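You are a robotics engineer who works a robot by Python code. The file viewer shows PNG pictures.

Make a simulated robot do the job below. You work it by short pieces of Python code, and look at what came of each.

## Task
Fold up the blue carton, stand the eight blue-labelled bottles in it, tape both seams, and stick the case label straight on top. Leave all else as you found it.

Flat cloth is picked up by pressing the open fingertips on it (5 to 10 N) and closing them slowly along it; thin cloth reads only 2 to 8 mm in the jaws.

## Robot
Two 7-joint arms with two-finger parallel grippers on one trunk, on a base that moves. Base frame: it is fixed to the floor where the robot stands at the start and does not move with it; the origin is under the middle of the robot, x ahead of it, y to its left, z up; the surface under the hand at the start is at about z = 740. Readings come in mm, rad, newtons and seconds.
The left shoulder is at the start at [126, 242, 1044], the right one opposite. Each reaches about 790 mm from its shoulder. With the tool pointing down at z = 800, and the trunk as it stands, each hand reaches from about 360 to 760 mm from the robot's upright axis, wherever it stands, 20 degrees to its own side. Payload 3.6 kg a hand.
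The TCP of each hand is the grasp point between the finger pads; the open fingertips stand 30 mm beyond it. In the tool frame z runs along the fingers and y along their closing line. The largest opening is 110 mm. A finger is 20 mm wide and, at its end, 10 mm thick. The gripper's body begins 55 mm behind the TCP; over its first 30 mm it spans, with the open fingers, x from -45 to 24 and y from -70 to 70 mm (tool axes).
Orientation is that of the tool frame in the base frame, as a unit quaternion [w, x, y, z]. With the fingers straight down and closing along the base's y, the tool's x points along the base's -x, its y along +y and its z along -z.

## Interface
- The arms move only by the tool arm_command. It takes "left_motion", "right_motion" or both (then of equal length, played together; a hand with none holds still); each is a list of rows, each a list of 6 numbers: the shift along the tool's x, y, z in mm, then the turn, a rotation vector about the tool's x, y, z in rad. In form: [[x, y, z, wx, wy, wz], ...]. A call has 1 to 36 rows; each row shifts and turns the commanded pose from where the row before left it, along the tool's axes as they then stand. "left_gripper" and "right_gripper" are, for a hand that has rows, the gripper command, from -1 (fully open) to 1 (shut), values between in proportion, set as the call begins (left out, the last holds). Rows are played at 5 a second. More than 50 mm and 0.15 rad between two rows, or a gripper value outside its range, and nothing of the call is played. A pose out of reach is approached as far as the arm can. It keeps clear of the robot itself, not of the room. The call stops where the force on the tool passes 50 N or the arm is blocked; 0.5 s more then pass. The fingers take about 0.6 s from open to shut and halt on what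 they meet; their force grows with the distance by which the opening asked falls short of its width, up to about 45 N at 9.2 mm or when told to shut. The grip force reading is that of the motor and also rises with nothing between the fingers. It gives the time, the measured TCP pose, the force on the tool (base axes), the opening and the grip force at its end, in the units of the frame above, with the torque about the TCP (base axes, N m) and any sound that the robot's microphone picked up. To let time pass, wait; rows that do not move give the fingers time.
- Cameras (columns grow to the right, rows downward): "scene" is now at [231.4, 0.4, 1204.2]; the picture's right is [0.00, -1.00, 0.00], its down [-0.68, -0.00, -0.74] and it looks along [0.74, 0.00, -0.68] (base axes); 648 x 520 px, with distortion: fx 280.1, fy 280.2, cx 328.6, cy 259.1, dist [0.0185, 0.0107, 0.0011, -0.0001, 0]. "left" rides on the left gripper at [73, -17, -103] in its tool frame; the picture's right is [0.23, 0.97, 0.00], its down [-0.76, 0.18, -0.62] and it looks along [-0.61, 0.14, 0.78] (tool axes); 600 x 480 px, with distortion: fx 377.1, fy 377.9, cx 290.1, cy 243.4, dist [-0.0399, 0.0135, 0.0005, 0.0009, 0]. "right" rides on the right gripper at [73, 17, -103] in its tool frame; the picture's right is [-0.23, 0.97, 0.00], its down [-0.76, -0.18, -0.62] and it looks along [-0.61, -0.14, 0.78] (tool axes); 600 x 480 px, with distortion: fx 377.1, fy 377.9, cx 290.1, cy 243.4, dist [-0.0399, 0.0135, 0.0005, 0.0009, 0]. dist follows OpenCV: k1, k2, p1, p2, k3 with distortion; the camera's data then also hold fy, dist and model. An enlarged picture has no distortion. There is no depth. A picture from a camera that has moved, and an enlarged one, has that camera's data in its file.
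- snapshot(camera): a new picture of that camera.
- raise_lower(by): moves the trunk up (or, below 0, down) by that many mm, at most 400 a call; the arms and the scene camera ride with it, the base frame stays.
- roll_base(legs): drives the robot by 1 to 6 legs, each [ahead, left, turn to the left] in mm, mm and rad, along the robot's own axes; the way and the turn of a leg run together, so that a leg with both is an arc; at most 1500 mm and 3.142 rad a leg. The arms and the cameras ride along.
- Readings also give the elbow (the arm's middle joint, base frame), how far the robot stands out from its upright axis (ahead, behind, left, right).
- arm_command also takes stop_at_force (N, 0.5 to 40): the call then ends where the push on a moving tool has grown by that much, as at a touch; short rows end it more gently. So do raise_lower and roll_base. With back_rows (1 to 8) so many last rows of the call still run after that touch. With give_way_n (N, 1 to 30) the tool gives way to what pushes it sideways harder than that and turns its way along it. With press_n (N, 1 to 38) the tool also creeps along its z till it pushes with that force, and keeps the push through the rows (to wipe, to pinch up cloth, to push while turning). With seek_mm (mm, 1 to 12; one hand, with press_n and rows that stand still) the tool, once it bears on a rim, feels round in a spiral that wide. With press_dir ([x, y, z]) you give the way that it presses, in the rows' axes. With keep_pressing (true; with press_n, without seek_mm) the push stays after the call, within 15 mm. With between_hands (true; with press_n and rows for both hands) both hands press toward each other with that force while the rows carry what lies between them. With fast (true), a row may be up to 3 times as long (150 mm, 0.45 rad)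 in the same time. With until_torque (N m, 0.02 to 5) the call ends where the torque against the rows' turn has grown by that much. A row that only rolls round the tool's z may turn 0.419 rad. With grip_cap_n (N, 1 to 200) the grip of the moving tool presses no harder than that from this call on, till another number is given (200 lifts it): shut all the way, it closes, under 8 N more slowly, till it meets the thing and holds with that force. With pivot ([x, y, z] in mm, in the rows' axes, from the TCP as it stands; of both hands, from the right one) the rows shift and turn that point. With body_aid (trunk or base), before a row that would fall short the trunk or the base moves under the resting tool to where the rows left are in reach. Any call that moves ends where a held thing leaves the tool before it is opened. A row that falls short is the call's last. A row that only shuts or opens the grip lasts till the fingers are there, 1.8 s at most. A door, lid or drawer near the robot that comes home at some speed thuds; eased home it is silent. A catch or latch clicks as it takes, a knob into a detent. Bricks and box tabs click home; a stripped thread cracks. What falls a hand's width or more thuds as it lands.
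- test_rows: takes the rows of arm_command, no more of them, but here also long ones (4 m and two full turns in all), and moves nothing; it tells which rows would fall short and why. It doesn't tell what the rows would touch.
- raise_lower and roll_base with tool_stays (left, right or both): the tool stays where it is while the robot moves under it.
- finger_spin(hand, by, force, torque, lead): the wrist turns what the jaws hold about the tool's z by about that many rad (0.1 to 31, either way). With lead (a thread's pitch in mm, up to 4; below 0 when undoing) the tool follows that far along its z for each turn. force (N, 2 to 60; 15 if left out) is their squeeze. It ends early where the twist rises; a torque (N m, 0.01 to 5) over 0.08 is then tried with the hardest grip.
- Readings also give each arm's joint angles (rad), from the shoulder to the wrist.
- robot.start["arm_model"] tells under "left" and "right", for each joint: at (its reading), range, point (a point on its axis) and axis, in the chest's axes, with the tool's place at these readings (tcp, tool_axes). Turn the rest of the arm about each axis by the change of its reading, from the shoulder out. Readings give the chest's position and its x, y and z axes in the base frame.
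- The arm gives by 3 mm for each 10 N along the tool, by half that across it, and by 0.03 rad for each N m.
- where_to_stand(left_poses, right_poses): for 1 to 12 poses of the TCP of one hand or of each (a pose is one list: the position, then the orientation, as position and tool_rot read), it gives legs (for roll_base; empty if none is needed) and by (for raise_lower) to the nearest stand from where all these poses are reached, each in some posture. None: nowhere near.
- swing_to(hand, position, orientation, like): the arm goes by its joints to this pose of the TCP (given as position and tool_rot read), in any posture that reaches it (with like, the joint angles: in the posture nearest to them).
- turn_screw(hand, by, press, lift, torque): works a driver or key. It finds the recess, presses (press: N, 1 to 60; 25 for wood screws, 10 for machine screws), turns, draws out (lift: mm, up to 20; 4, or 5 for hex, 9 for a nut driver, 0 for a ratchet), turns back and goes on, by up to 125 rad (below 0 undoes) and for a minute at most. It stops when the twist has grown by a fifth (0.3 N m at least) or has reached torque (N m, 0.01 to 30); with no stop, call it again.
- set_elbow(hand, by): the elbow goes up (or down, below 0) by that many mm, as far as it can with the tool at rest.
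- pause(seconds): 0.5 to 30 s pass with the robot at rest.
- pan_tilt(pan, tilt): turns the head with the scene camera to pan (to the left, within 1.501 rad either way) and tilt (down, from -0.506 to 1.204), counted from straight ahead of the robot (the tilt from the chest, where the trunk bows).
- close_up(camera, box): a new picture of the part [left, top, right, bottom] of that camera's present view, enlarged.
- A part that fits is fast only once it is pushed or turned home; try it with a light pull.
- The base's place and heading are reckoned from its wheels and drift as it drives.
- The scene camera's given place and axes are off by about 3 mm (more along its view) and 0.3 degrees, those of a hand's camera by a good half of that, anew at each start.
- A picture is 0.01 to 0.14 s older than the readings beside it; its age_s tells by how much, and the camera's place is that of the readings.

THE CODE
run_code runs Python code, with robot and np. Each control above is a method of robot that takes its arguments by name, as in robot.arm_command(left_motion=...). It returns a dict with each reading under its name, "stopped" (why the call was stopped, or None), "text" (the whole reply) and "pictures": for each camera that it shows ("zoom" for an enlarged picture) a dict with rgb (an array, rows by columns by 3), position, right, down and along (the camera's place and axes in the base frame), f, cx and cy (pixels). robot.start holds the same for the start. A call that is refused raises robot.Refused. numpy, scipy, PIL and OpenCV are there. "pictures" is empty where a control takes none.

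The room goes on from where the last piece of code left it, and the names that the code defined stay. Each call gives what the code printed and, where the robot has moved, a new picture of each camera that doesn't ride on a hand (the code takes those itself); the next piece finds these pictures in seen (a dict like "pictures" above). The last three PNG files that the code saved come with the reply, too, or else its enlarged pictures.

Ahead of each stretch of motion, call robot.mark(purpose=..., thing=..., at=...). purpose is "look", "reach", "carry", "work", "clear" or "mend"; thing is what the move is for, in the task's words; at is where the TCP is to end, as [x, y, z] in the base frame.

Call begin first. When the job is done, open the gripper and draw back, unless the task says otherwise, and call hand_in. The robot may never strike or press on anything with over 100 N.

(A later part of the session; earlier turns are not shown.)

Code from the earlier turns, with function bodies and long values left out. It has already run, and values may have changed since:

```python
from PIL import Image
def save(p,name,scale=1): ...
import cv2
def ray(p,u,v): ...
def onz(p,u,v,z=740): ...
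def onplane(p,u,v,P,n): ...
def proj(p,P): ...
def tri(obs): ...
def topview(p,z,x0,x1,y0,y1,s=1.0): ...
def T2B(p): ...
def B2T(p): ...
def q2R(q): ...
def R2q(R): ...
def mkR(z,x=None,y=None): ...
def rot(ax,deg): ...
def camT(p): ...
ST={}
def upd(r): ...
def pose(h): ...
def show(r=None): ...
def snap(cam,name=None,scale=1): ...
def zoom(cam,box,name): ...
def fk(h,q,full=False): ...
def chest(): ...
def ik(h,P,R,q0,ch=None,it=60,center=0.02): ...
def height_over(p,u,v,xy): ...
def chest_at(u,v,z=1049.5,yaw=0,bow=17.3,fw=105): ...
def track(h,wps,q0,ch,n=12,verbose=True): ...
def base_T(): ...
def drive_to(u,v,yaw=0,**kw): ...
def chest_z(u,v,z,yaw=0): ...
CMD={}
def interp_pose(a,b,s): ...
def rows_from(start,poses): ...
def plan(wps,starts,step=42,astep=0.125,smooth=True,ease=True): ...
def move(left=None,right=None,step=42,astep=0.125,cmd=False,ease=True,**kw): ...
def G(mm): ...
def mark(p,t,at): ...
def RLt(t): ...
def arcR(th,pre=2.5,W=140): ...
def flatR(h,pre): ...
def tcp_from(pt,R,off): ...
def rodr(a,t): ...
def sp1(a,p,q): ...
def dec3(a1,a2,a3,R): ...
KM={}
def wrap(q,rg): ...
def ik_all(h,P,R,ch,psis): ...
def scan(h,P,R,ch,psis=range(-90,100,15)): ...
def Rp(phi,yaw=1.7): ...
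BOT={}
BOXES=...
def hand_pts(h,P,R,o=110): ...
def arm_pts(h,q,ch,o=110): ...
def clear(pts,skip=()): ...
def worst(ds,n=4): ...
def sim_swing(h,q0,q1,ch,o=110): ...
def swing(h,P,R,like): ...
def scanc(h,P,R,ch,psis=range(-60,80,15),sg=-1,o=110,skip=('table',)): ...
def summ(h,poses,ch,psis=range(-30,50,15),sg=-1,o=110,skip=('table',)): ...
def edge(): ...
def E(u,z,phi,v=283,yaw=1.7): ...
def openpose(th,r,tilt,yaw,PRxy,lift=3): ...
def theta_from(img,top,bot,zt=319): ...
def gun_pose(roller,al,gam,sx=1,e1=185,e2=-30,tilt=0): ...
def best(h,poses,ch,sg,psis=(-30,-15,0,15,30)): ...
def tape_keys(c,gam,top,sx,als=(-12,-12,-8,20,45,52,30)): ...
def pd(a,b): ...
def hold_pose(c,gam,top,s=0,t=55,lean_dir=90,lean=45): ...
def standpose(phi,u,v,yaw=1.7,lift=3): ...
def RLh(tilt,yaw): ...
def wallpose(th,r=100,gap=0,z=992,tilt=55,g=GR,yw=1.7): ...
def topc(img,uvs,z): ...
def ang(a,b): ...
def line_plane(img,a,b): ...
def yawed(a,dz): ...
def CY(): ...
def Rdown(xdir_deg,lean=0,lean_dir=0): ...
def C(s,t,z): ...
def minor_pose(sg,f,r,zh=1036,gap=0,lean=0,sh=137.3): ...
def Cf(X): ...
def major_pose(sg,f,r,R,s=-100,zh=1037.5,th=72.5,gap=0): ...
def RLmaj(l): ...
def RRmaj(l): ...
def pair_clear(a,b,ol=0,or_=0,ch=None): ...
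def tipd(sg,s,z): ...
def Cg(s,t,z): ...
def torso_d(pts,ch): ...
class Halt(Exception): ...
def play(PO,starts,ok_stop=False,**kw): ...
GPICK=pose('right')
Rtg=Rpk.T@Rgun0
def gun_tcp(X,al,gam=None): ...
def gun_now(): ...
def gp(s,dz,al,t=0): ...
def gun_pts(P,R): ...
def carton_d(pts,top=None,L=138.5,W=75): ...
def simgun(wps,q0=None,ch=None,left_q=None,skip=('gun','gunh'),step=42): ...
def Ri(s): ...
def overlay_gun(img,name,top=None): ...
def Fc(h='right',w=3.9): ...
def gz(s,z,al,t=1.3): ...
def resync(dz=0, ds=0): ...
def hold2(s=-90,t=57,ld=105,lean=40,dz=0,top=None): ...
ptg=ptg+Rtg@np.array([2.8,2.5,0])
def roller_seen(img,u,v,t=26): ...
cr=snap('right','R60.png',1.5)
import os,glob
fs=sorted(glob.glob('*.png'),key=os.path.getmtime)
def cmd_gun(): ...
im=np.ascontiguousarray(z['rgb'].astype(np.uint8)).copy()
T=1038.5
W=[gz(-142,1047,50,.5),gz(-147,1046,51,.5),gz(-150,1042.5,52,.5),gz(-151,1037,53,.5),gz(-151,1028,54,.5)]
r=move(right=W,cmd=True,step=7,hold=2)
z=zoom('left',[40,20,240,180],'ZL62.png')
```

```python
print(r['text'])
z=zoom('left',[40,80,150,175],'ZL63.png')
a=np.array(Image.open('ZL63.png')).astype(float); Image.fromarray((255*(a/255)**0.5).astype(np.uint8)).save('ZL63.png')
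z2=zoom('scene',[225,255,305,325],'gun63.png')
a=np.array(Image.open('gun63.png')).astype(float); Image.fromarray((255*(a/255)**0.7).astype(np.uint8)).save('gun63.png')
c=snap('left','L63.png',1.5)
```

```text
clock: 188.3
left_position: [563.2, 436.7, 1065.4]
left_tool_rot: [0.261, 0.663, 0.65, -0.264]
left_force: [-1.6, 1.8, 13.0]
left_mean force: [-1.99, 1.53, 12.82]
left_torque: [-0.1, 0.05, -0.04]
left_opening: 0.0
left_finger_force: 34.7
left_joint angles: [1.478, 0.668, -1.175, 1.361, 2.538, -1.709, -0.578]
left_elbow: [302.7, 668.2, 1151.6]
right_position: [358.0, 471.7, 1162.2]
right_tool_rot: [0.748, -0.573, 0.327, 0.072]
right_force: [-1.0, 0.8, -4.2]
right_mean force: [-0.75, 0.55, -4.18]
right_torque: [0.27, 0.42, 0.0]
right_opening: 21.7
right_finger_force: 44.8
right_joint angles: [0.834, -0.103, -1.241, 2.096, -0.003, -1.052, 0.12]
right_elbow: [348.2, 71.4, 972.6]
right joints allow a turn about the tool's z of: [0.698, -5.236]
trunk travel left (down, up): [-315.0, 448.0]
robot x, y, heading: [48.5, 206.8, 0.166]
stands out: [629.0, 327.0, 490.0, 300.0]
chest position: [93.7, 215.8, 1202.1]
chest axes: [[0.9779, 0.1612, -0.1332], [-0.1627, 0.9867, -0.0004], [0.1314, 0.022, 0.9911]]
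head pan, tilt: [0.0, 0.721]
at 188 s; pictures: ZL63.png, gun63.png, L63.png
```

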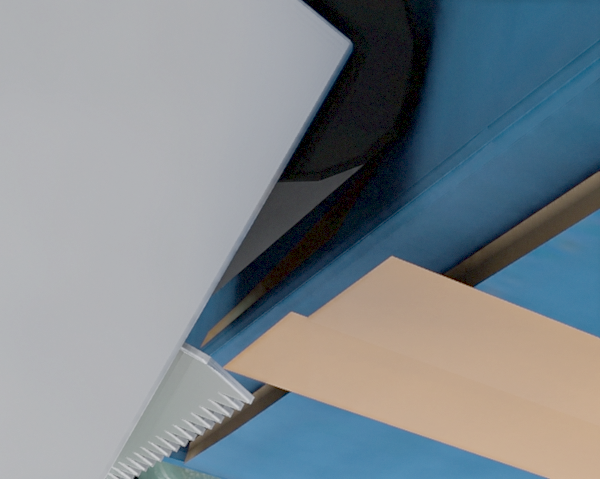

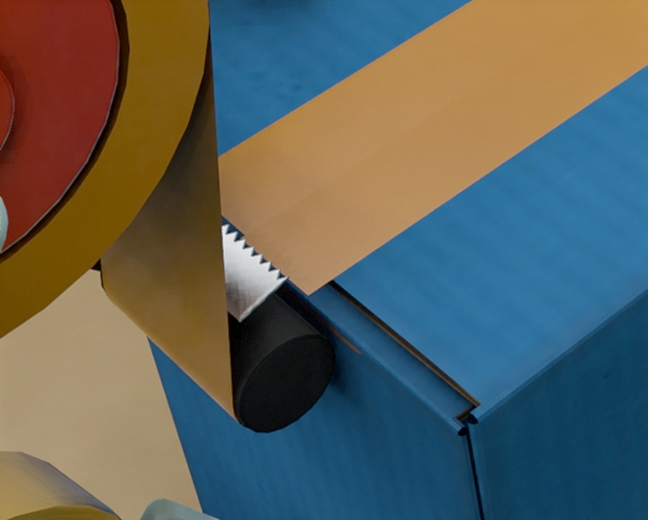

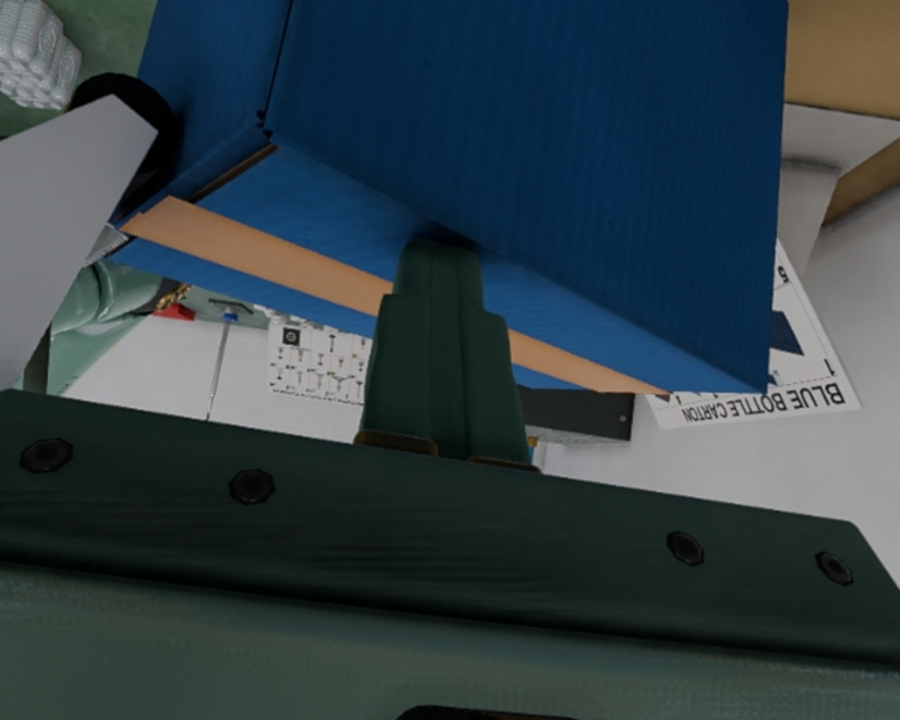

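```python
W=[gz(-147,1025,55,.5),gz(-146.5,1010,55.5,.5),gz(-146.5,995,56,.5)]
mark('work','tape on the bottom seam',W[-1][0])
r=move(right=W,cmd=True,step=8,hold=2)
print(gun_now(),Fc('right'),Fc('left'),ST['right_torque']); print([l for l in r['text'].split('\n') if 'heard' in l])
z=zoom('left',[20,0,220,160],'ZL64.png')
a=np.array(Image.open('ZL64.png')).astype(float); Image.fromarray((255*(a/255)**0.6).astype(np.uint8)).save('ZL64.png')
z2=zoom('scene',[215,265,315,345],'gun64.png')
```

```text
t 190.0 stopped: None
left p [ 210.8  366.8 1066.7] z [-0.11, -0.68, -0.72] x [0.12, 0.71, -0.69] F [-0.  -1.5 11.6] M [-0.16, 0.0, 0.01] open 0.0 gf 34.6
   q [1.48, 0.67, -1.17, 1.36, 2.54, -1.7, -0.58] elbow [ -12.   639.6 1152.5]
right p [  14.6  437.  1121.3] z [0.54, 0.84, 0.12] x [0.73, -0.39, -0.56] F [-3.8  3.4 -4.5] M [0.69, 0.77, 0.04] open 21.7 gf 45.0
   q [0.78, -0.06, -1.29, 2.05, -0.13, -0.95, 0.14] elbow [-68.2  27.1 955.8]
  >> left_mean force: [0.72, -1.46, 11.94]
  >> right_mean force: [-4.52, 3.24, -3.57]
  >> right joints allow a turn about the tool's z of: [0.873, -5.061]
  >> heard: rip
(array([-148.4,    2.3,  989.1]), np.float64(55.2814441508525), [-0.003, -1.0, -0.003]) [-5.6  0.2  0.3] [ 1.4 -0.8 11.9] [0.57, 0.86, 0.04]
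['heard: rip']
at 190 s; pictures: scene, ZL64.png, gun64.png
```

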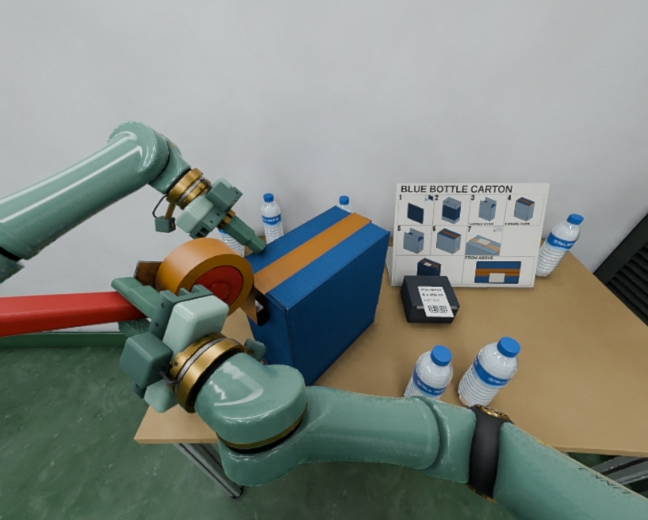

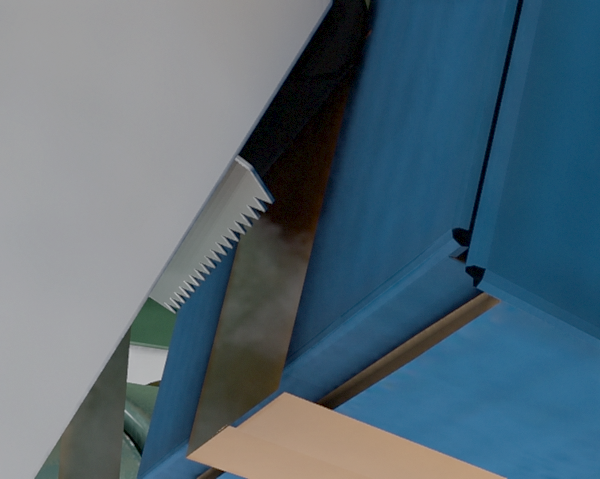

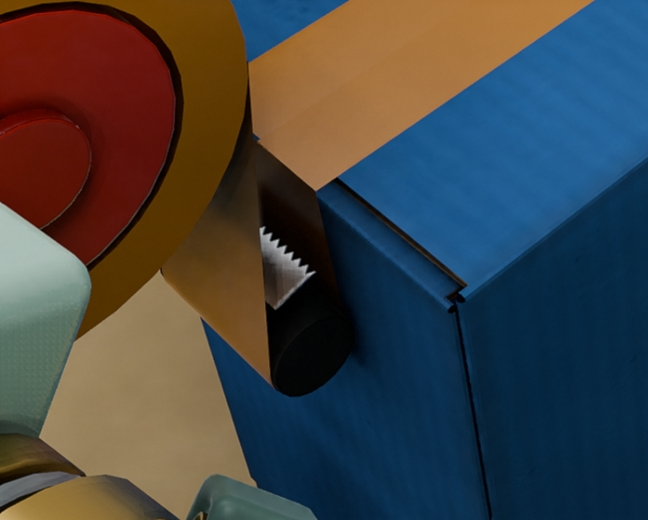

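```python
W=[gz(-146.5,980,55,.5),gz(-146.5,973,52,.5),gz(-146.5,972,44,.5)]
simgun(W); simgun(W+[gz(-150,972,32,.5)])
mark('work','tape on the bottom seam',W[-1][0])
r=move(right=W,cmd=True,step=9,astep=0.05,hold=2)
print(gun_now(),Fc('right'),Fc('left'),ST['right_torque']); print([l for l in r['text'].split('\n') if 'heard' in l])
z=zoom('left',[20,0,220,160],'ZL65.png')
a=np.array(Image.open('ZL65.png')).astype(float); Image.fromarray((255*(a/255)**0.6).astype(np.uint8)).save('ZL65.png')
z2=zoom('scene',[215,265,315,345],'gun65.png')
```

```text
rows 3 ikerr 0 q [0.76, -0.0, -1.22, 2.08, -0.12, -0.89, 0.29] [('carton_g', -5), ('left', 24), ('carton_a', 32), ('torso', 40), ('b3', 45), ('b1', 71)]
rows 5 ikerr 0 q [0.76, 0.02, -1.13, 2.1, -0.06, -0.87, 0.43] [('carton_g', -7), ('left', 22), ('carton_a', 23), ('torso', 40), ('b3', 43), ('b1', 70)]
t 192.0 stopped: None
left p [ 210.9  366.6 1066.7] z [-0.11, -0.68, -0.72] x [0.12, 0.71, -0.69] F [ 3.1 -0.9 11.2] M [-0.19, -0.01, 0.07] open 0.0 gf 35.0
   q [1.48, 0.67, -1.17, 1.36, 2.53, -1.7, -0.58] elbow [ -12.   639.6 1152.5]
right p [  35.1  415.9 1125.5] z [0.55, 0.82, 0.15] x [0.64, -0.3, -0.71] F [-6.3  4.2 -3.2] M [0.49, 0.69, -0.06] open 21.7 gf 45.1
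   q [0.72, -0.02, -1.2, 2.08, -0.11, -0.86, 0.23] elbow [-81.3  12.5 945.8]
  >> left_mean force: [2.9, -1.47, 12.11]
  >> right_mean force: [-6.29, 3.53, -3.6]
  >> right joints allow a turn about the tool's z of: [0.873, -5.411]
(array([-148.8,    0.4,  968.8]), np.float64(43.52616786326248), [0.001, -1.0, 0.001]) [-7.2 -0.6  0.3] [ 3.2  0.4 12.1] [0.38, 0.75, -0.06]
[]
at 192 s; pictures: scene, ZL65.png, gun65.png
```

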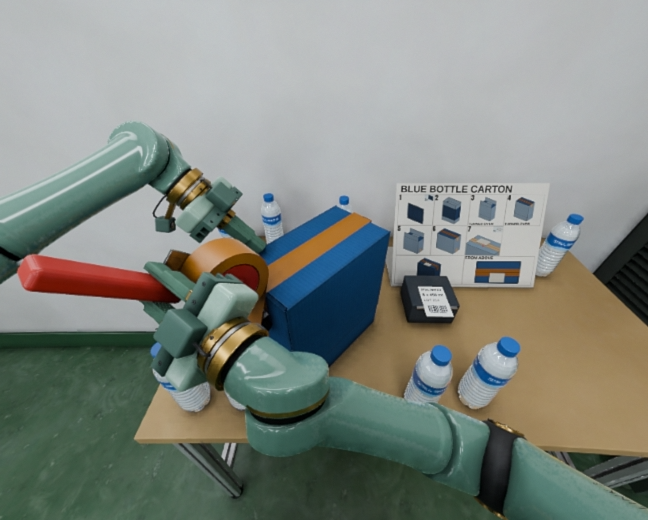

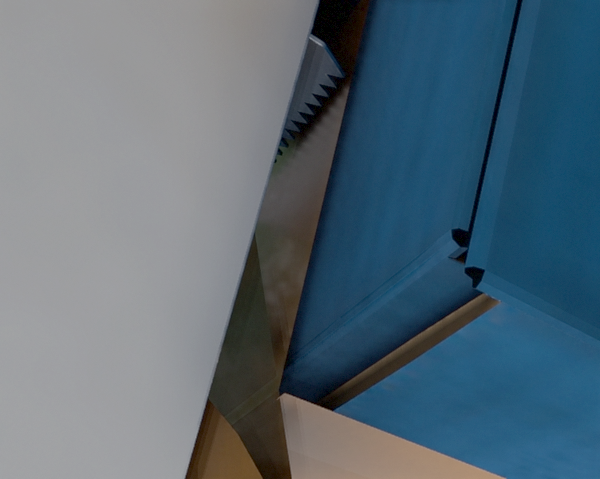

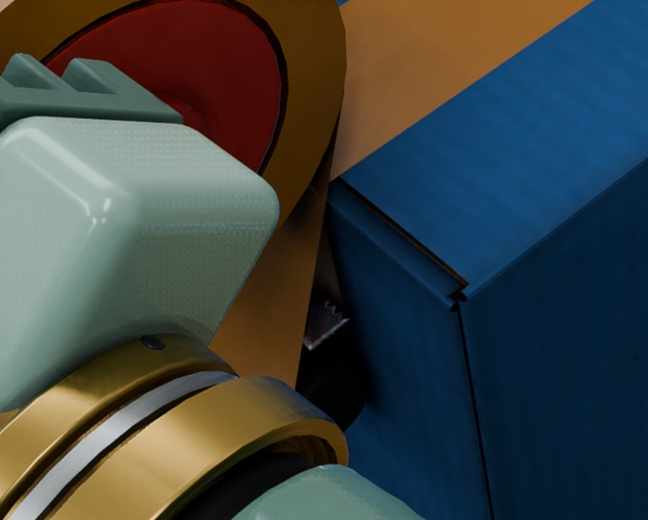

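```python
W=[gz(-148,972,35,.5)]
r=move(right=W,cmd=True,step=9,astep=0.04,hold=2)
print(gun_now(),Fc('right'),Fc('left'),ST['right_torque']); print([l for l in r['text'].split('\n') if 'heard' in l])
z=zoom('left',[20,0,220,160],'ZL66.png')
a=np.array(Image.open('ZL66.png')).astype(float); Image.fromarray((255*(a/255)**0.6).astype(np.uint8)).save('ZL66.png')
z2=zoom('scene',[215,265,315,345],'gun66.png')
a=np.array(Image.open('gun66.png')).astype(float); Image.fromarray((255*(a/255)**0.6).astype(np.uint8)).save('gun66.png')
```

```text
t 193.6 stopped: None
left p [ 211.   366.4 1066.7] z [-0.1, -0.68, -0.72] x [0.12, 0.71, -0.69] F [ 5.  -3.2 11. ] M [-0.22, -0.1, 0.04] open 0.0 gf 34.8
   q [1.48, 0.67, -1.17, 1.36, 2.53, -1.7, -0.58] elbow [ -12.   639.6 1152.5]
right p [  50.8  401.1 1143. ] z [0.56, 0.81, 0.18] x [0.55, -0.2, -0.81] F [-9.5  6.3  3.6] M [0.57, 0.55, 0.23] open 21.7 gf 45.0
   q [0.7, -0.01, -1.12, 2.1, -0.06, -0.84, 0.3] elbow [-82.    8.8 943.1]
  >> left_mean force: [5.33, -2.13, 11.26]
  >> right_mean force: [-10.64, 5.03, 3.02]
  >> right joints allow a turn about the tool's z of: [0.873, -5.76]
(array([-153.9,    2.2,  971.7]), np.float64(34.24020496902837), [0.01, -1.0, -0.009]) [-11.6  -1.7   6.9] [ 5.6  1.2 11.3] [0.48, 0.63, 0.23]
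[]
at 194 s; pictures: scene, ZL66.png, gun66.png
```

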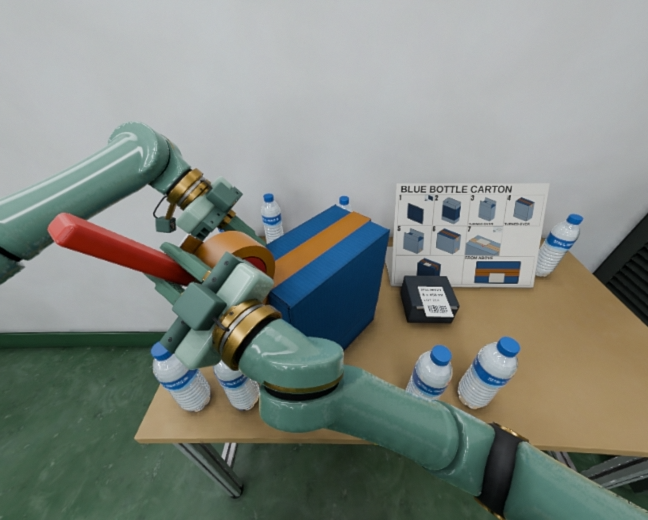

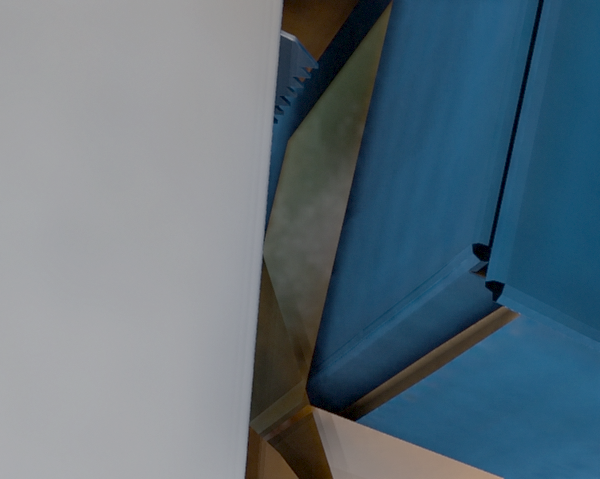

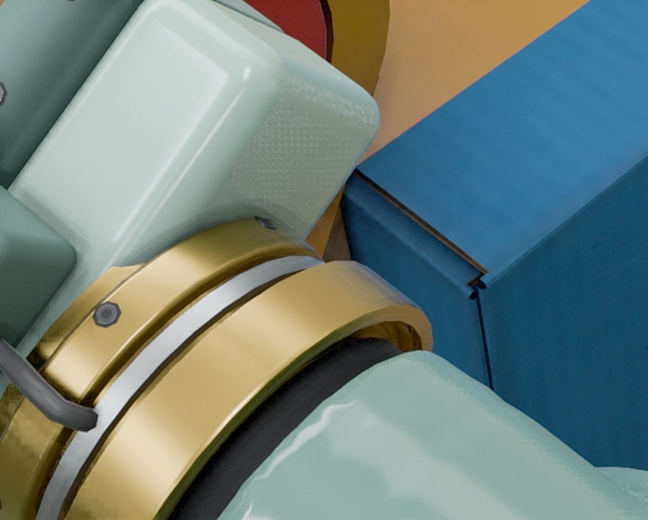

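```python
W=[gz(-165,976,38,.5),gz(-185,990,40,.5)]
simgun(W)
mark('clear','tape gun off the bottom seam',W[-1][0])
r=move(right=W,cmd=True,step=15,astep=0.06,hold=1)
print(gun_now(),Fc('right'),Fc('left'),ST['right_torque']); print([l for l in r['text'].split('\n') if 'heard' in l])
z=zoom('left',[0,0,260,208],'ZL67.png')
a=np.array(Image.open('ZL67.png')).astype(float); Image.fromarray((255*(a/255)**0.6).astype(np.uint8)).save('ZL67.png')
z2=zoom('scene',[200,255,320,351],'gun67.png')
a=np.array(Image.open('gun67.png')).astype(float); Image.fromarray((255*(a/255)**0.6).astype(np.uint8)).save('gun67.png')
```

```text
rows 2 ikerr 0 q [0.75, -0.11, -1.23, 2.08, -0.1, -0.99, 0.33] [('carton_g', 12), ('left', 25), ('torso', 29), ('b3', 35), ('carton_a', 46), ('b1', 76)]
t 194.9 stopped: None
left p [ 211.2  366.5 1066.7] z [-0.11, -0.68, -0.72] x [0.12, 0.71, -0.69] F [ 0.9 -0.3 12.5] M [-0.17, 0.03, 0.02] open 0.0 gf 34.7
   q [1.48, 0.67, -1.17, 1.36, 2.54, -1.7, -0.58] elbow [ -12.6  638.7 1152.4]
right p [  18.   433.5 1149.7] z [0.56, 0.81, 0.16] x [0.61, -0.27, -0.75] F [-1.1  0.5 -3.9] M [0.17, 0.19, 0.03] open 21.7 gf 45.1
   q [0.7, -0.13, -1.2, 2.07, -0.1, -0.96, 0.25] elbow [-89.2  43.9 943.4]
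  >> right joints allow a turn about the tool's z of: [0.349, -5.411]
(array([-181.8,    2.1,  987.8]), np.float64(40.48946270383136), [-0.002, -1.0, -0.002]) [-1.2 -0.4  0. ] [ 0.9  0.3 12.5] [0.14, 0.21, 0.03]
[]
at 195 s; pictures: scene, ZL67.png, gun67.png
```

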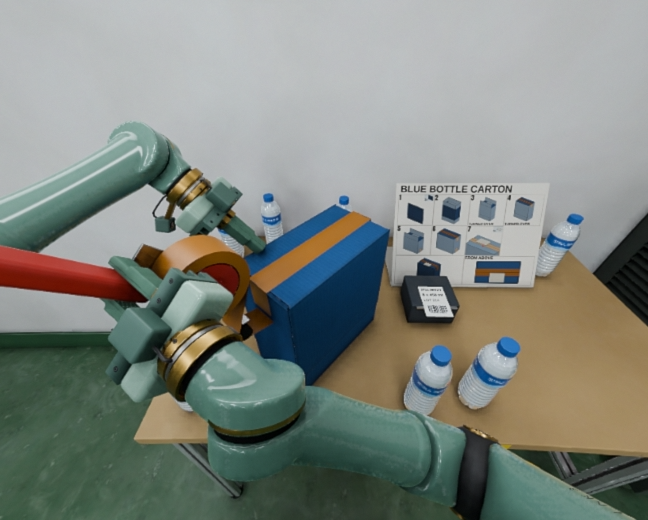

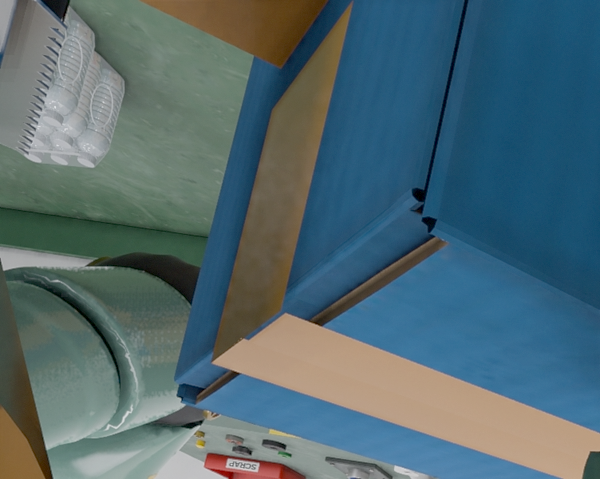

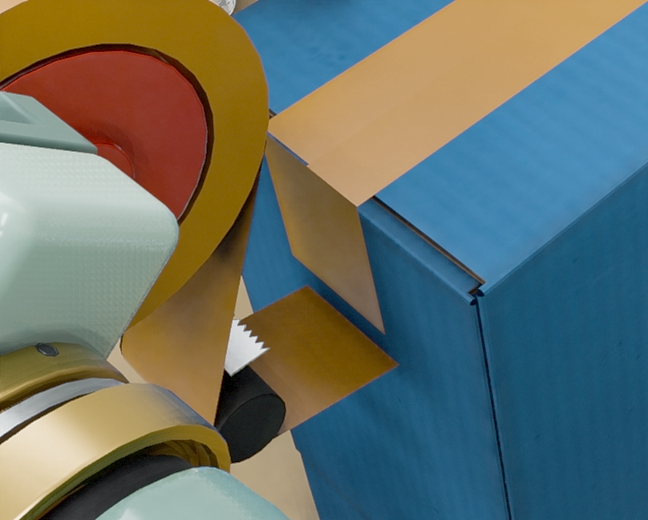

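```python
for px in [(385,333),(295,255),(358,206),(268,120)]: print(Cf(onplane(z2,*px,C(-139,0,0),CY()[:,0])))
z3=zoom('scene',[310,190,400,262],'far67.png')
z4=zoom('left',[340,200,530,300],'ZL68.png')
print(BOT,BOXES,GPICK)
```

```text
[-139.   -36.9 1000. ]
[-139.     8.   998.8]
[-139.   -37.3 1055.9]
[-139.     2.5 1061.7]
{'b1': array([75.2, 37.6]), 'b2': array([ 92.4, -81. ]), 'b3': array([ 79.8, 401.6]), 'b4': array([ 76.3, 505.9]), 'b5': array([591.3, 185. ]), 'b6': array([605.1, 420.2]), 'b7': array([553.6, 550.5]), 'b8': array([ 495.2, -445.2])} {'disp': (array([ 274, -104,  740]), array([392,  16, 811])), 'label': (array([247, -78, 806]), array([346, -11, 812])), 'gun': (array([  35, -345,  740]), array([ 260, -235,  805])), 'gunh': (array([ 220, -275,  740]), array([ 360, -215,  785]))} (array([ 238.7, -254.1,  773.4]), array([[-1. , -0.2,  0.2],
       [-0.2,  1. ,  0. ],
       [-0.2, -0. , -1. ]]))
at 195 s; pictures: far67.png, ZL68.png
```

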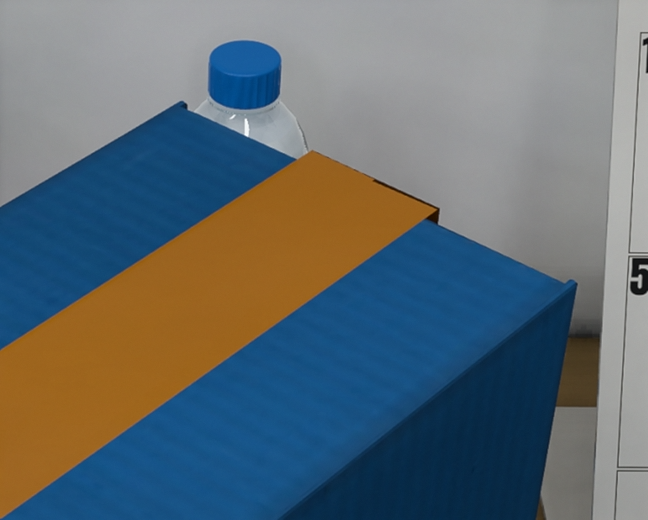

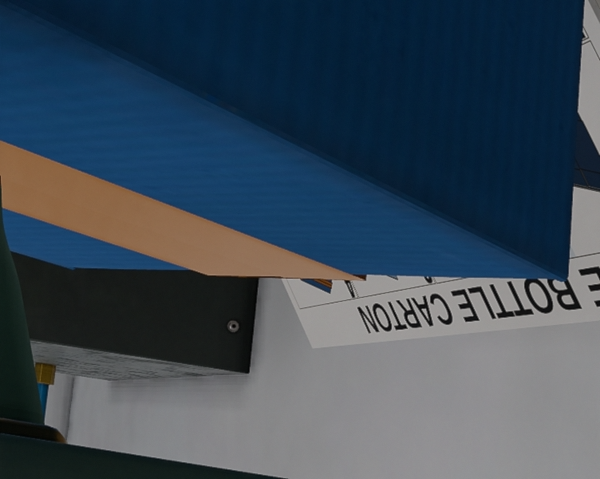

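```python
print(robot.start['text'])
for h in KM: print(h,KM[h]['rg'].round(2).tolist()); print(KM[h]['pt'].round(0).tolist(),KM[h]['tcp'])
P,R=pose('right'); cr_=snap('right','R69.png',1.5)
for px in [(20/1.5,527/1.5),(868/1.5,392/1.5)]:
    X=onplane(cr_,*px,P+R@np.array([24,0,0]),R[:,0]); print(((X-P)@R).round(1))
print(cr)
```

```text
clock: 0.0
left_position: [382.5, 152.3, 1037.1]
left_tool_rot: [-0.002, 0.0, 1.0, 0.0]
left_force: [0.2, -0.9, -0.9]
left_torque: [0.01, -0.03, 0.03]
left_opening: 110.0
left_finger_force: 0.0
left_joint angles: [2.541, 0.752, -1.623, 2.187, 2.857, -1.983, 2.093]
left_elbow: [321.6, 434.0, 1194.0]
right_position: [387.5, -142.6, 1002.4]
right_tool_rot: [-0.001, 0.0, 1.0, 0.0]
right_force: [0.7, -0.3, -0.2]
right_torque: [-0.02, 0.0, -0.01]
right_opening: 110.1
right_finger_force: 0.1
right_joint angles: [2.335, 0.728, -1.51, 2.236, -1.738, 2.014, -2.274]
right_elbow: [349.1, -429.4, 1157.3]
trunk travel left (down, up): [-163.0, 600.0]
robot x, y, heading: [2.2, -0.0, 0.004]
stands out: [446.0, 270.0, 496.0, 490.0]
chest position: [107.5, 0.7, 1049.5]
chest axes: [[0.9549, 0.0, -0.297], [0.0, 1.0, 0.0], [0.297, 0.0, 0.9549]]
head pan, tilt: [0.005, 0.744]
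left [[-1.15, 2.97], [-0.4, 2.57], [-2.57, 2.57], [0.03, 2.51], [-2.86, 2.86], [-2.86, 2.86], [-3.0, 3.0]]
[[19.0, 174.0, 0.0], [19.0, 242.0, 0.0], [58.0, 306.0, 57.0], [160.0, 434.0, 204.0], [188.0, 346.0, 235.0], [209.0, 152.0, 252.0], [226.0, 152.0, 199.0]] [265.7 152.3  70.5]
right [[-1.15, 2.97], [-0.4, 2.57], [-2.57, 2.57], [0.03, 2.51], [-2.86, 2.86], [-2.86, 2.86], [-3.0, 3.0]]
[[19.0, -174.0, 0.0], [19.0, -242.0, 0.0], [70.0, -304.0, 48.0], [200.0, -428.0, 176.0], [221.0, -337.0, 204.0], [223.0, -142.0, 220.0], [240.0, -142.0, 167.0]] [ 279.8 -142.3   38.1]
[ 24.  -51.  -58.6]
[ 24.   53.1 -58.3]
{'position': array([  20.7,  312.6, 1116.8]), 'right': array([-0.6,  0.5, -0.6]), 'down': array([-0.8, -0.3,  0.5]), 'along': array([0.1, 0.8, 0.6]), 'f': 377.1, 'cx': 290.1, 'cy': 243.4, 'fy': 377.9, 'dist': array([-0.,  0.,  0.,  0.,  0.]), 'model': 'radial', 'age_s': 0.047, 'rgb': array([[[106,  38,  34],
        [105,  38,  33],
        [105,  37,  33],
        ...,
        [111, 115, 118],
        [109, 114, 117],
        [109, 113, 117]],

       [[108,  39,  35],
        [106,  38,  33],
        [106,  37,  32],
        ...,
        [109, 113, 116],
        [109, 112, 115],
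        [110, 113, 116]],

       [[108,  38,  33],
        [107,  38,  33],
        [106,  37,  32],
        ...,
        [108, 112, 115],
        [109, 112, 116],
        [110, 112, 116]],

       ...,

       [[ 83,  91,  87],
        [ 81,  90,  86],
        [ 82,  91,  88],
        ...,
        [ 52,  67,  63],
        [ 53,  68,  64],
        [ 53,  69,  64]],

       [[ 81,  90,  85],
        [ 81,  90,  86],
        [ 83,  93,  88],
        ...,
        [ 52,  68,  63],
        [ 54,  69,  64],
        [ 54,  70,  64]],

       [[ 82,  92,  87],
        [ 82,  92,  87],
        [ 83,  93,  87],
        ...,
        [ 52,  68,  64],
        [ 52,  68,  64],
        [ 52,  68,  62]]], shape=(480, 600, 3), dtype=uint8)}
at 195 s; pictures: R69.png
```

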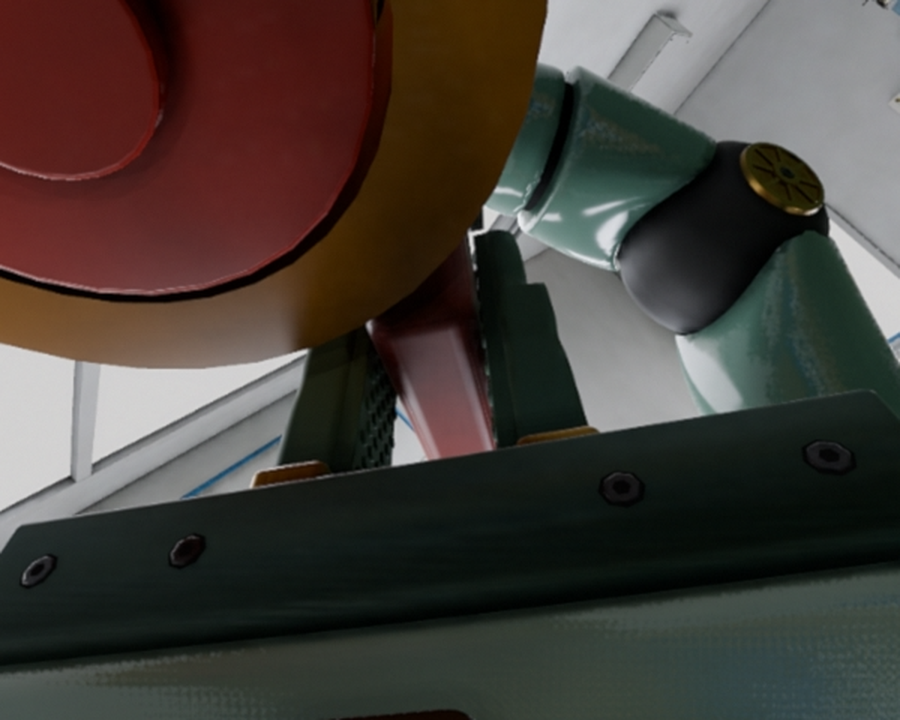

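```python
def cr(a,b): return np.array([a[1]*b[2]-a[2]*b[1],a[2]*b[0]-a[0]*b[2],a[0]*b[1]-a[1]*b[0]])
def hand_pts(h,P,R,o=110):
    s=-1 if h=='left' else 1;L=[]
    for sg in(1,-1):
        for x in(-5,5): L+=[(x,sg*(o/2+5),25,5),(x,sg*(o/2+6),5,6),(x,sg*(o/2+8),-20,7),(x,sg*(o/2+7),-48,8)]
    for x in(-35,14):
        for y in(-44,-22,0,22,44):
            for z in(-65,-100): L.append((x,y if x>0 else y*0.7,z,10))
    L+=[(80,17*s,-108,27),(55,12*s,-128,14),(0,0,-135,46),(0,0,-190,57)]
    L=np.array(L,float);return np.c_[L[:,:3]@R.T+P,L[:,3]]
def dirv(d): return np.array([np.cos(np.radians(d)),np.sin(np.radians(d)),0])
def side_pose(Q,nin,th,cam,pen=0,roll=0):
    # horizontal hand pointing along th, fingers spread vertically, leading fingertip edge on Q
    z=dirv(th);x=cr(np.array([0,0,1.]),z);x=x*np.sign(x[0])*cam
    R=mkR(z,x=x);e=30*z+9*x*np.clip((x@nin)/0.15,-1,1)
    return (np.array(Q)+pen*nin-e,R)
def ev(h,P,R,ch,o=100,psis=(-30,-15,0,15,30),skip=()):
    out=[]
    for ps,q,mg,el in ik_all(h,P,R,ch,psis):
        if q[5]<0: out.append((ps,worst([clear(arm_pts(h,q,ch,o),skip)],1)[0],round(mg,2),q.round(1).tolist()))
    return out
tn=CY()[:,1]
for (bu,bv,yaw,cz) in [(-331,217,1,1080),(-295,170,0,1100),(-295,170,-15,1100)]:
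  ch=chest_z(bu,bv,cz,yaw);print('==',bu,bv,yaw,cz)
  for s0 in (0,50,90):
    for th in (70,85,95):
        P,R=side_pose(C(s0,-75,915),tn,th,1); e=ev('right',P,R,ch)
        print(' R s0',s0,'th',th,[(a,b,c) for a,b,c,d in e], e[2][3] if len(e)>2 else '')
    for th in (-110,-95,-85):
        P,R=side_pose(C(s0,75,915),-tn,th,1); e=ev('left',P,R,ch)
        print(' L s0',s0,'th',th,[(a,b,c) for a,b,c,d in e], e[2][3] if len(e)>2 else '')
```

```text
== -331 217 1 1080
 R s0 0 th 70 [(-30, ('b1', -25), np.float64(0.4)), (-15, ('b1', -25), np.float64(0.0)), (0, ('b1', -25), np.float64(0.4)), (15, ('b2', -27), np.float64(0.4)), (30, ('b1', -25), np.float64(0.2)), (30, ('b1', -25), np.float64(0.01))] [1.4, 1.0, -1.6, 2.1, -2.1, -0.2, 1.7]
 R s0 0 th 85 [(-30, ('b2', -45), np.float64(0.33)), (15, ('b2', -30), np.float64(0.48)), (30, ('b2', -15), np.float64(0.23)), (30, ('b2', -15), np.float64(0.0))] [2.0, 0.8, -2.3, 1.9, -2.0, -0.8, 2.2]
 R s0 0 th 95 [(-30, ('b2', -38), np.float64(0.16)), (15, ('b2', -12), np.float64(0.27)), (30, ('b2', 0), np.float64(0.28))] [2.0, 0.7, -2.3, 1.7, -2.2, -1.0, 2.5]
 L s0 0 th -110 [] 
 L s0 0 th -95 [(0, ('b4', 35), np.float64(0.01))] 
 L s0 0 th -85 [(15, ('b4', 51), np.float64(0.06)), (30, ('b4', 60), np.float64(0.2))] 
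 R s0 50 th 70 [(-30, ('b2', -45), np.float64(0.37)), (0, ('b2', -45), np.float64(0.34)), (15, ('b2', -43), np.float64(0.53)), (30, ('b2', -37), np.float64(0.17)), (30, ('b2', -37), np.float64(0.04))] [1.8, 1.0, -2.0, 2.0, -1.9, -0.5, 1.9]
 R s0 50 th 85 [(-30, ('b2', -27), np.float64(0.19)), (15, ('b2', -7), np.float64(0.39)), (30, ('b2', 1), np.float64(0.23)), (30, ('b2', 1), np.float64(0.0))] [2.0, 0.8, -2.3, 1.7, -2.1, -1.0, 2.4]
 R s0 50 th 95 [(-30, ('b2', -15), np.float64(0.02)), (15, ('b2', 14), np.float64(0.13)), (30, ('b2', 24), np.float64(0.28))] [1.9, 0.7, -2.3, 1.6, -2.2, -1.2, 2.7]
 L s0 50 th -110 [] 
 L s0 50 th -95 [(0, ('b4', -3), np.float64(0.09)), (15, ('b4', 10), np.float64(0.01))] 
 L s0 50 th -85 [(30, ('b4', 50), np.float64(0.09))] 
 R s0 90 th 70 [(-30, ('b2', -26), np.float64(0.26)), (0, ('b2', -19), np.float64(0.2)), (15, ('b2', -16), np.float64(0.53)), (30, ('b2', -13), np.float64(0.16)), (30, ('b2', -13), np.float64(0.05))] [1.8, 1.0, -2.0, 1.8, -2.1, -0.6, 2.2]
 R s0 90 th 85 [(-30, ('b2', -1), np.float64(0.07)), (0, ('b2', 15), np.float64(0.01)), (15, ('b2', 19), np.float64(0.25)), (30, ('b2', 24), np.float64(0.24))] [1.8, 0.9, -2.0, 1.6, -2.5, -1.0, 2.8]
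 R s0 90 th 95 [(15, ('b2', 33), np.float64(0.02)), (30, ('b2', 41), np.float64(0.17))] 
 L s0 90 th -110 [] 
 L s0 90 th -95 [] 
 L s0 90 th -85 [] 
== -295 170 0 1100
 R s0 0 th 70 [(-30, ('b1', -25), np.float64(0.38)), (-15, ('b2', -25), np.float64(0.38)), (0, ('b2', -35), np.float64(0.38)), (15, ('b2', -36), np.float64(0.38)), (30, ('b1', -25), np.float64(0.32))] [1.2, 0.8, -1.6, 2.1, -1.3, -0.2, 0.9]
 R s0 0 th 85 [(-30, ('b2', -45), np.float64(0.37)), (15, ('b2', -26), np.float64(0.57)), (30, ('b2', -12), np.float64(0.32))] [1.8, 0.7, -2.2, 1.9, -1.8, -0.7, 1.9]
 R s0 0 th 95 [(-30, ('b2', -29), np.float64(0.31)), (-15, ('b2', -17), np.float64(0.02)), (15, ('b2', -1), np.float64(0.3)), (30, ('b2', 8), np.float64(0.34))] [1.6, 0.7, -1.9, 1.8, -2.6, -0.7, 2.6]
 L s0 0 th -110 [(-15, ('b4', -11), np.float64(0.15)), (0, ('b4', 5), np.float64(0.3)), (15, ('b4', 21), np.float64(0.22)), (30, ('b4', 35), np.float64(0.15))] [1.6, 0.5, -1.9, 0.6, -2.3, -2.2, -2.8]
 L s0 0 th -95 [(30, ('b4', 68), np.float64(0.01))] 
 L s0 0 th -85 [(15, ('b4', 52), np.float64(0.11)), (30, ('b4', 64), np.float64(0.25))] 
 R s0 50 th 70 [(-30, ('b2', -45), np.float64(0.49)), (0, ('b2', -42), np.float64(0.49)), (15, ('b2', -38), np.float64(0.49)), (30, ('b2', -33), np.float64(0.27))] [1.6, 0.8, -2.0, 2.0, -1.6, -0.5, 1.5]
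 R s0 50 th 85 [(-30, ('b2', -18), np.float64(0.27)), (15, ('b2', 5), np.float64(0.46)), (30, ('b2', 13), np.float64(0.29))] [1.9, 0.7, -2.3, 1.8, -2.0, -0.8, 2.2]
 R s0 50 th 95 [(-30, ('b2', -2), np.float64(0.16)), (15, ('b2', 29), np.float64(0.27)), (30, ('b2', 36), np.float64(0.33))] [1.9, 0.6, -2.2, 1.6, -2.2, -1.0, 2.5]
 L s0 50 th -110 [] 
 L s0 50 th -95 [(0, ('b4', 12), np.float64(0.02))] 
 L s0 50 th -85 [(15, ('b4', 46), np.float64(0.05)), (30, ('b4', 64), np.float64(0.17))] 
 R s0 90 th 70 [(-30, ('b2', -21), np.float64(0.32)), (0, ('b2', -12), np.float64(0.38)), (15, ('b2', -9), np.float64(0.59)), (30, ('b2', -8), np.float64(0.25))] [1.7, 0.9, -2.0, 1.9, -1.9, -0.5, 1.9]
 R s0 90 th 85 [(-30, ('b2', 8), np.float64(0.21)), (15, ('b2', 33), np.float64(0.41)), (30, ('b2', 38), np.float64(0.29))] [1.9, 0.7, -2.3, 1.7, -2.1, -1.0, 2.4]
 R s0 90 th 95 [(-30, ('b2', 21), np.float64(0.05)), (15, ('label', 46), np.float64(0.16)), (30, ('label', 46), np.float64(0.33))] [1.8, 0.6, -2.2, 1.5, -2.2, -1.2, 2.7]
 L s0 90 th -110 [] 
 L s0 90 th -95 [(0, ('b4', 3), np.float64(0.1)), (15, ('b4', 17), np.float64(0.03))] 
 L s0 90 th -85 [(30, ('b4', 60), np.float64(0.09))] 
== -295 170 -15 1100
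 R s0 0 th 70 [(-30, ('b1', -25), np.float64(0.64)), (-15, ('b1', -25), np.float64(0.51)), (0, ('b1', -25), np.float64(0.28)), (15, ('b2', -30), np.float64(0.64)), (30, ('b2', -25), np.float64(0.49))] [1.3, 0.5, -1.6, 1.9, -2.6, -0.1, 2.1]
 R s0 0 th 85 [(-30, ('b2', -45), np.float64(0.38)), (-15, ('b2', -45), np.float64(0.1)), (15, ('b2', -39), np.float64(0.25)), (30, ('b2', -25), np.float64(0.49))] [1.6, 0.4, -1.8, 1.7, -2.6, -0.6, 2.6]
 R s0 0 th 95 [(-30, ('b2', -40), np.float64(0.28)), (-15, ('b2', -31), np.float64(0.02)), (15, ('b2', -17), np.float64(0.13)), (30, ('b2', -8), np.float64(0.36))] [1.6, 0.3, -1.8, 1.5, -2.7, -0.9, 2.9]
 L s0 0 th -110 [(-15, ('b4', 13), np.float64(0.1)), (0, ('b4', 41), np.float64(0.09))] 
 L s0 0 th -95 [(15, ('b4', 79), np.float64(0.07)), (30, ('b4', 94), np.float64(0.06))] 
 L s0 0 th -85 [(0, ('b4', 55), np.float64(0.1)), (15, ('b4', 70), np.float64(0.23)), (30, ('b4', 82), np.float64(0.2))] [-0.9, 2.0, 0.4, 1.6, -2.0, -1.4, 2.6]
 R s0 50 th 70 [(-30, ('b2', -45), np.float64(0.47)), (-15, ('b2', -45), np.float64(0.1)), (15, ('b2', -44), np.float64(0.72)), (30, ('b2', -41), np.float64(0.46))] [1.6, 0.5, -1.8, 1.8, -2.1, -0.4, 2.0]
 R s0 50 th 85 [(-30, ('b2', -27), np.float64(0.29)), (-15, ('b2', -19), np.float64(0.03)), (15, ('b2', -9), np.float64(0.23)), (30, ('b2', -3), np.float64(0.47))] [1.6, 0.4, -1.8, 1.5, -2.6, -0.8, 2.7]
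 R s0 50 th 95 [(-30, ('b2', -16), np.float64(0.13)), (15, ('b2', 9), np.float64(0.03)), (30, ('b2', 17), np.float64(0.2))] [1.7, 0.2, -2.1, 1.3, -2.3, -1.1, 2.8]
 L s0 50 th -110 [(-15, ('b4', 0), np.float64(0.13)), (0, ('b4', 26), np.float64(0.16)), (15, ('b4', 50), np.float64(0.05))] [1.6, 0.8, -1.9, 0.9, -2.3, -2.0, -3.0]
 L s0 50 th -95 [(15, ('b4', 74), np.float64(0.01)), (30, ('b4', 97), np.float64(0.12))] 
 L s0 50 th -85 [(0, ('b4', 53), np.float64(0.06)), (15, ('b4', 74), np.float64(0.24)), (30, ('b4', 92), np.float64(0.0)), (30, ('b4', 92), np.float64(0.04))] [2.0, 1.0, -2.6, 1.5, -2.0, -1.3, 2.6]
 R s0 90 th 70 [(-30, ('b2', -26), np.float64(0.33)), (15, ('b2', -16), np.float64(0.57)), (30, ('b2', -14), np.float64(0.45))] [1.8, 0.4, -2.1, 1.6, -1.9, -0.7, 2.1]
 R s0 90 th 85 [(-30, ('b2', -1), np.float64(0.2)), (15, ('b2', 18), np.float64(0.16)), (30, ('b2', 22), np.float64(0.34))] [1.8, 0.3, -2.1, 1.3, -2.3, -1.0, 2.7]
 R s0 90 th 95 [(-30, ('b2', 7), np.float64(0.02)), (30, ('b2', 34), np.float64(0.07))] 
 L s0 90 th -110 [(-15, ('b4', 24), np.float64(0.21)), (0, ('b4', 36), np.float64(0.27)), (15, ('b3', 46), np.float64(0.2)), (30, ('b3', 54), np.float64(0.15))] [1.6, 0.6, -1.9, 0.6, -2.2, -2.2, -2.8]
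 L s0 90 th -95 [(30, ('b4', 85), np.float64(0.05))] 
 L s0 90 th -85 [(0, ('b4', 46), np.float64(0.02)), (15, ('b4', 75), np.float64(0.19)), (30, ('b4', 98), np.float64(0.13))] [1.9, 0.9, -2.4, 1.3, -2.0, -1.3, 2.7]
at 195 s; pictures: none, as the robot has not moved
```

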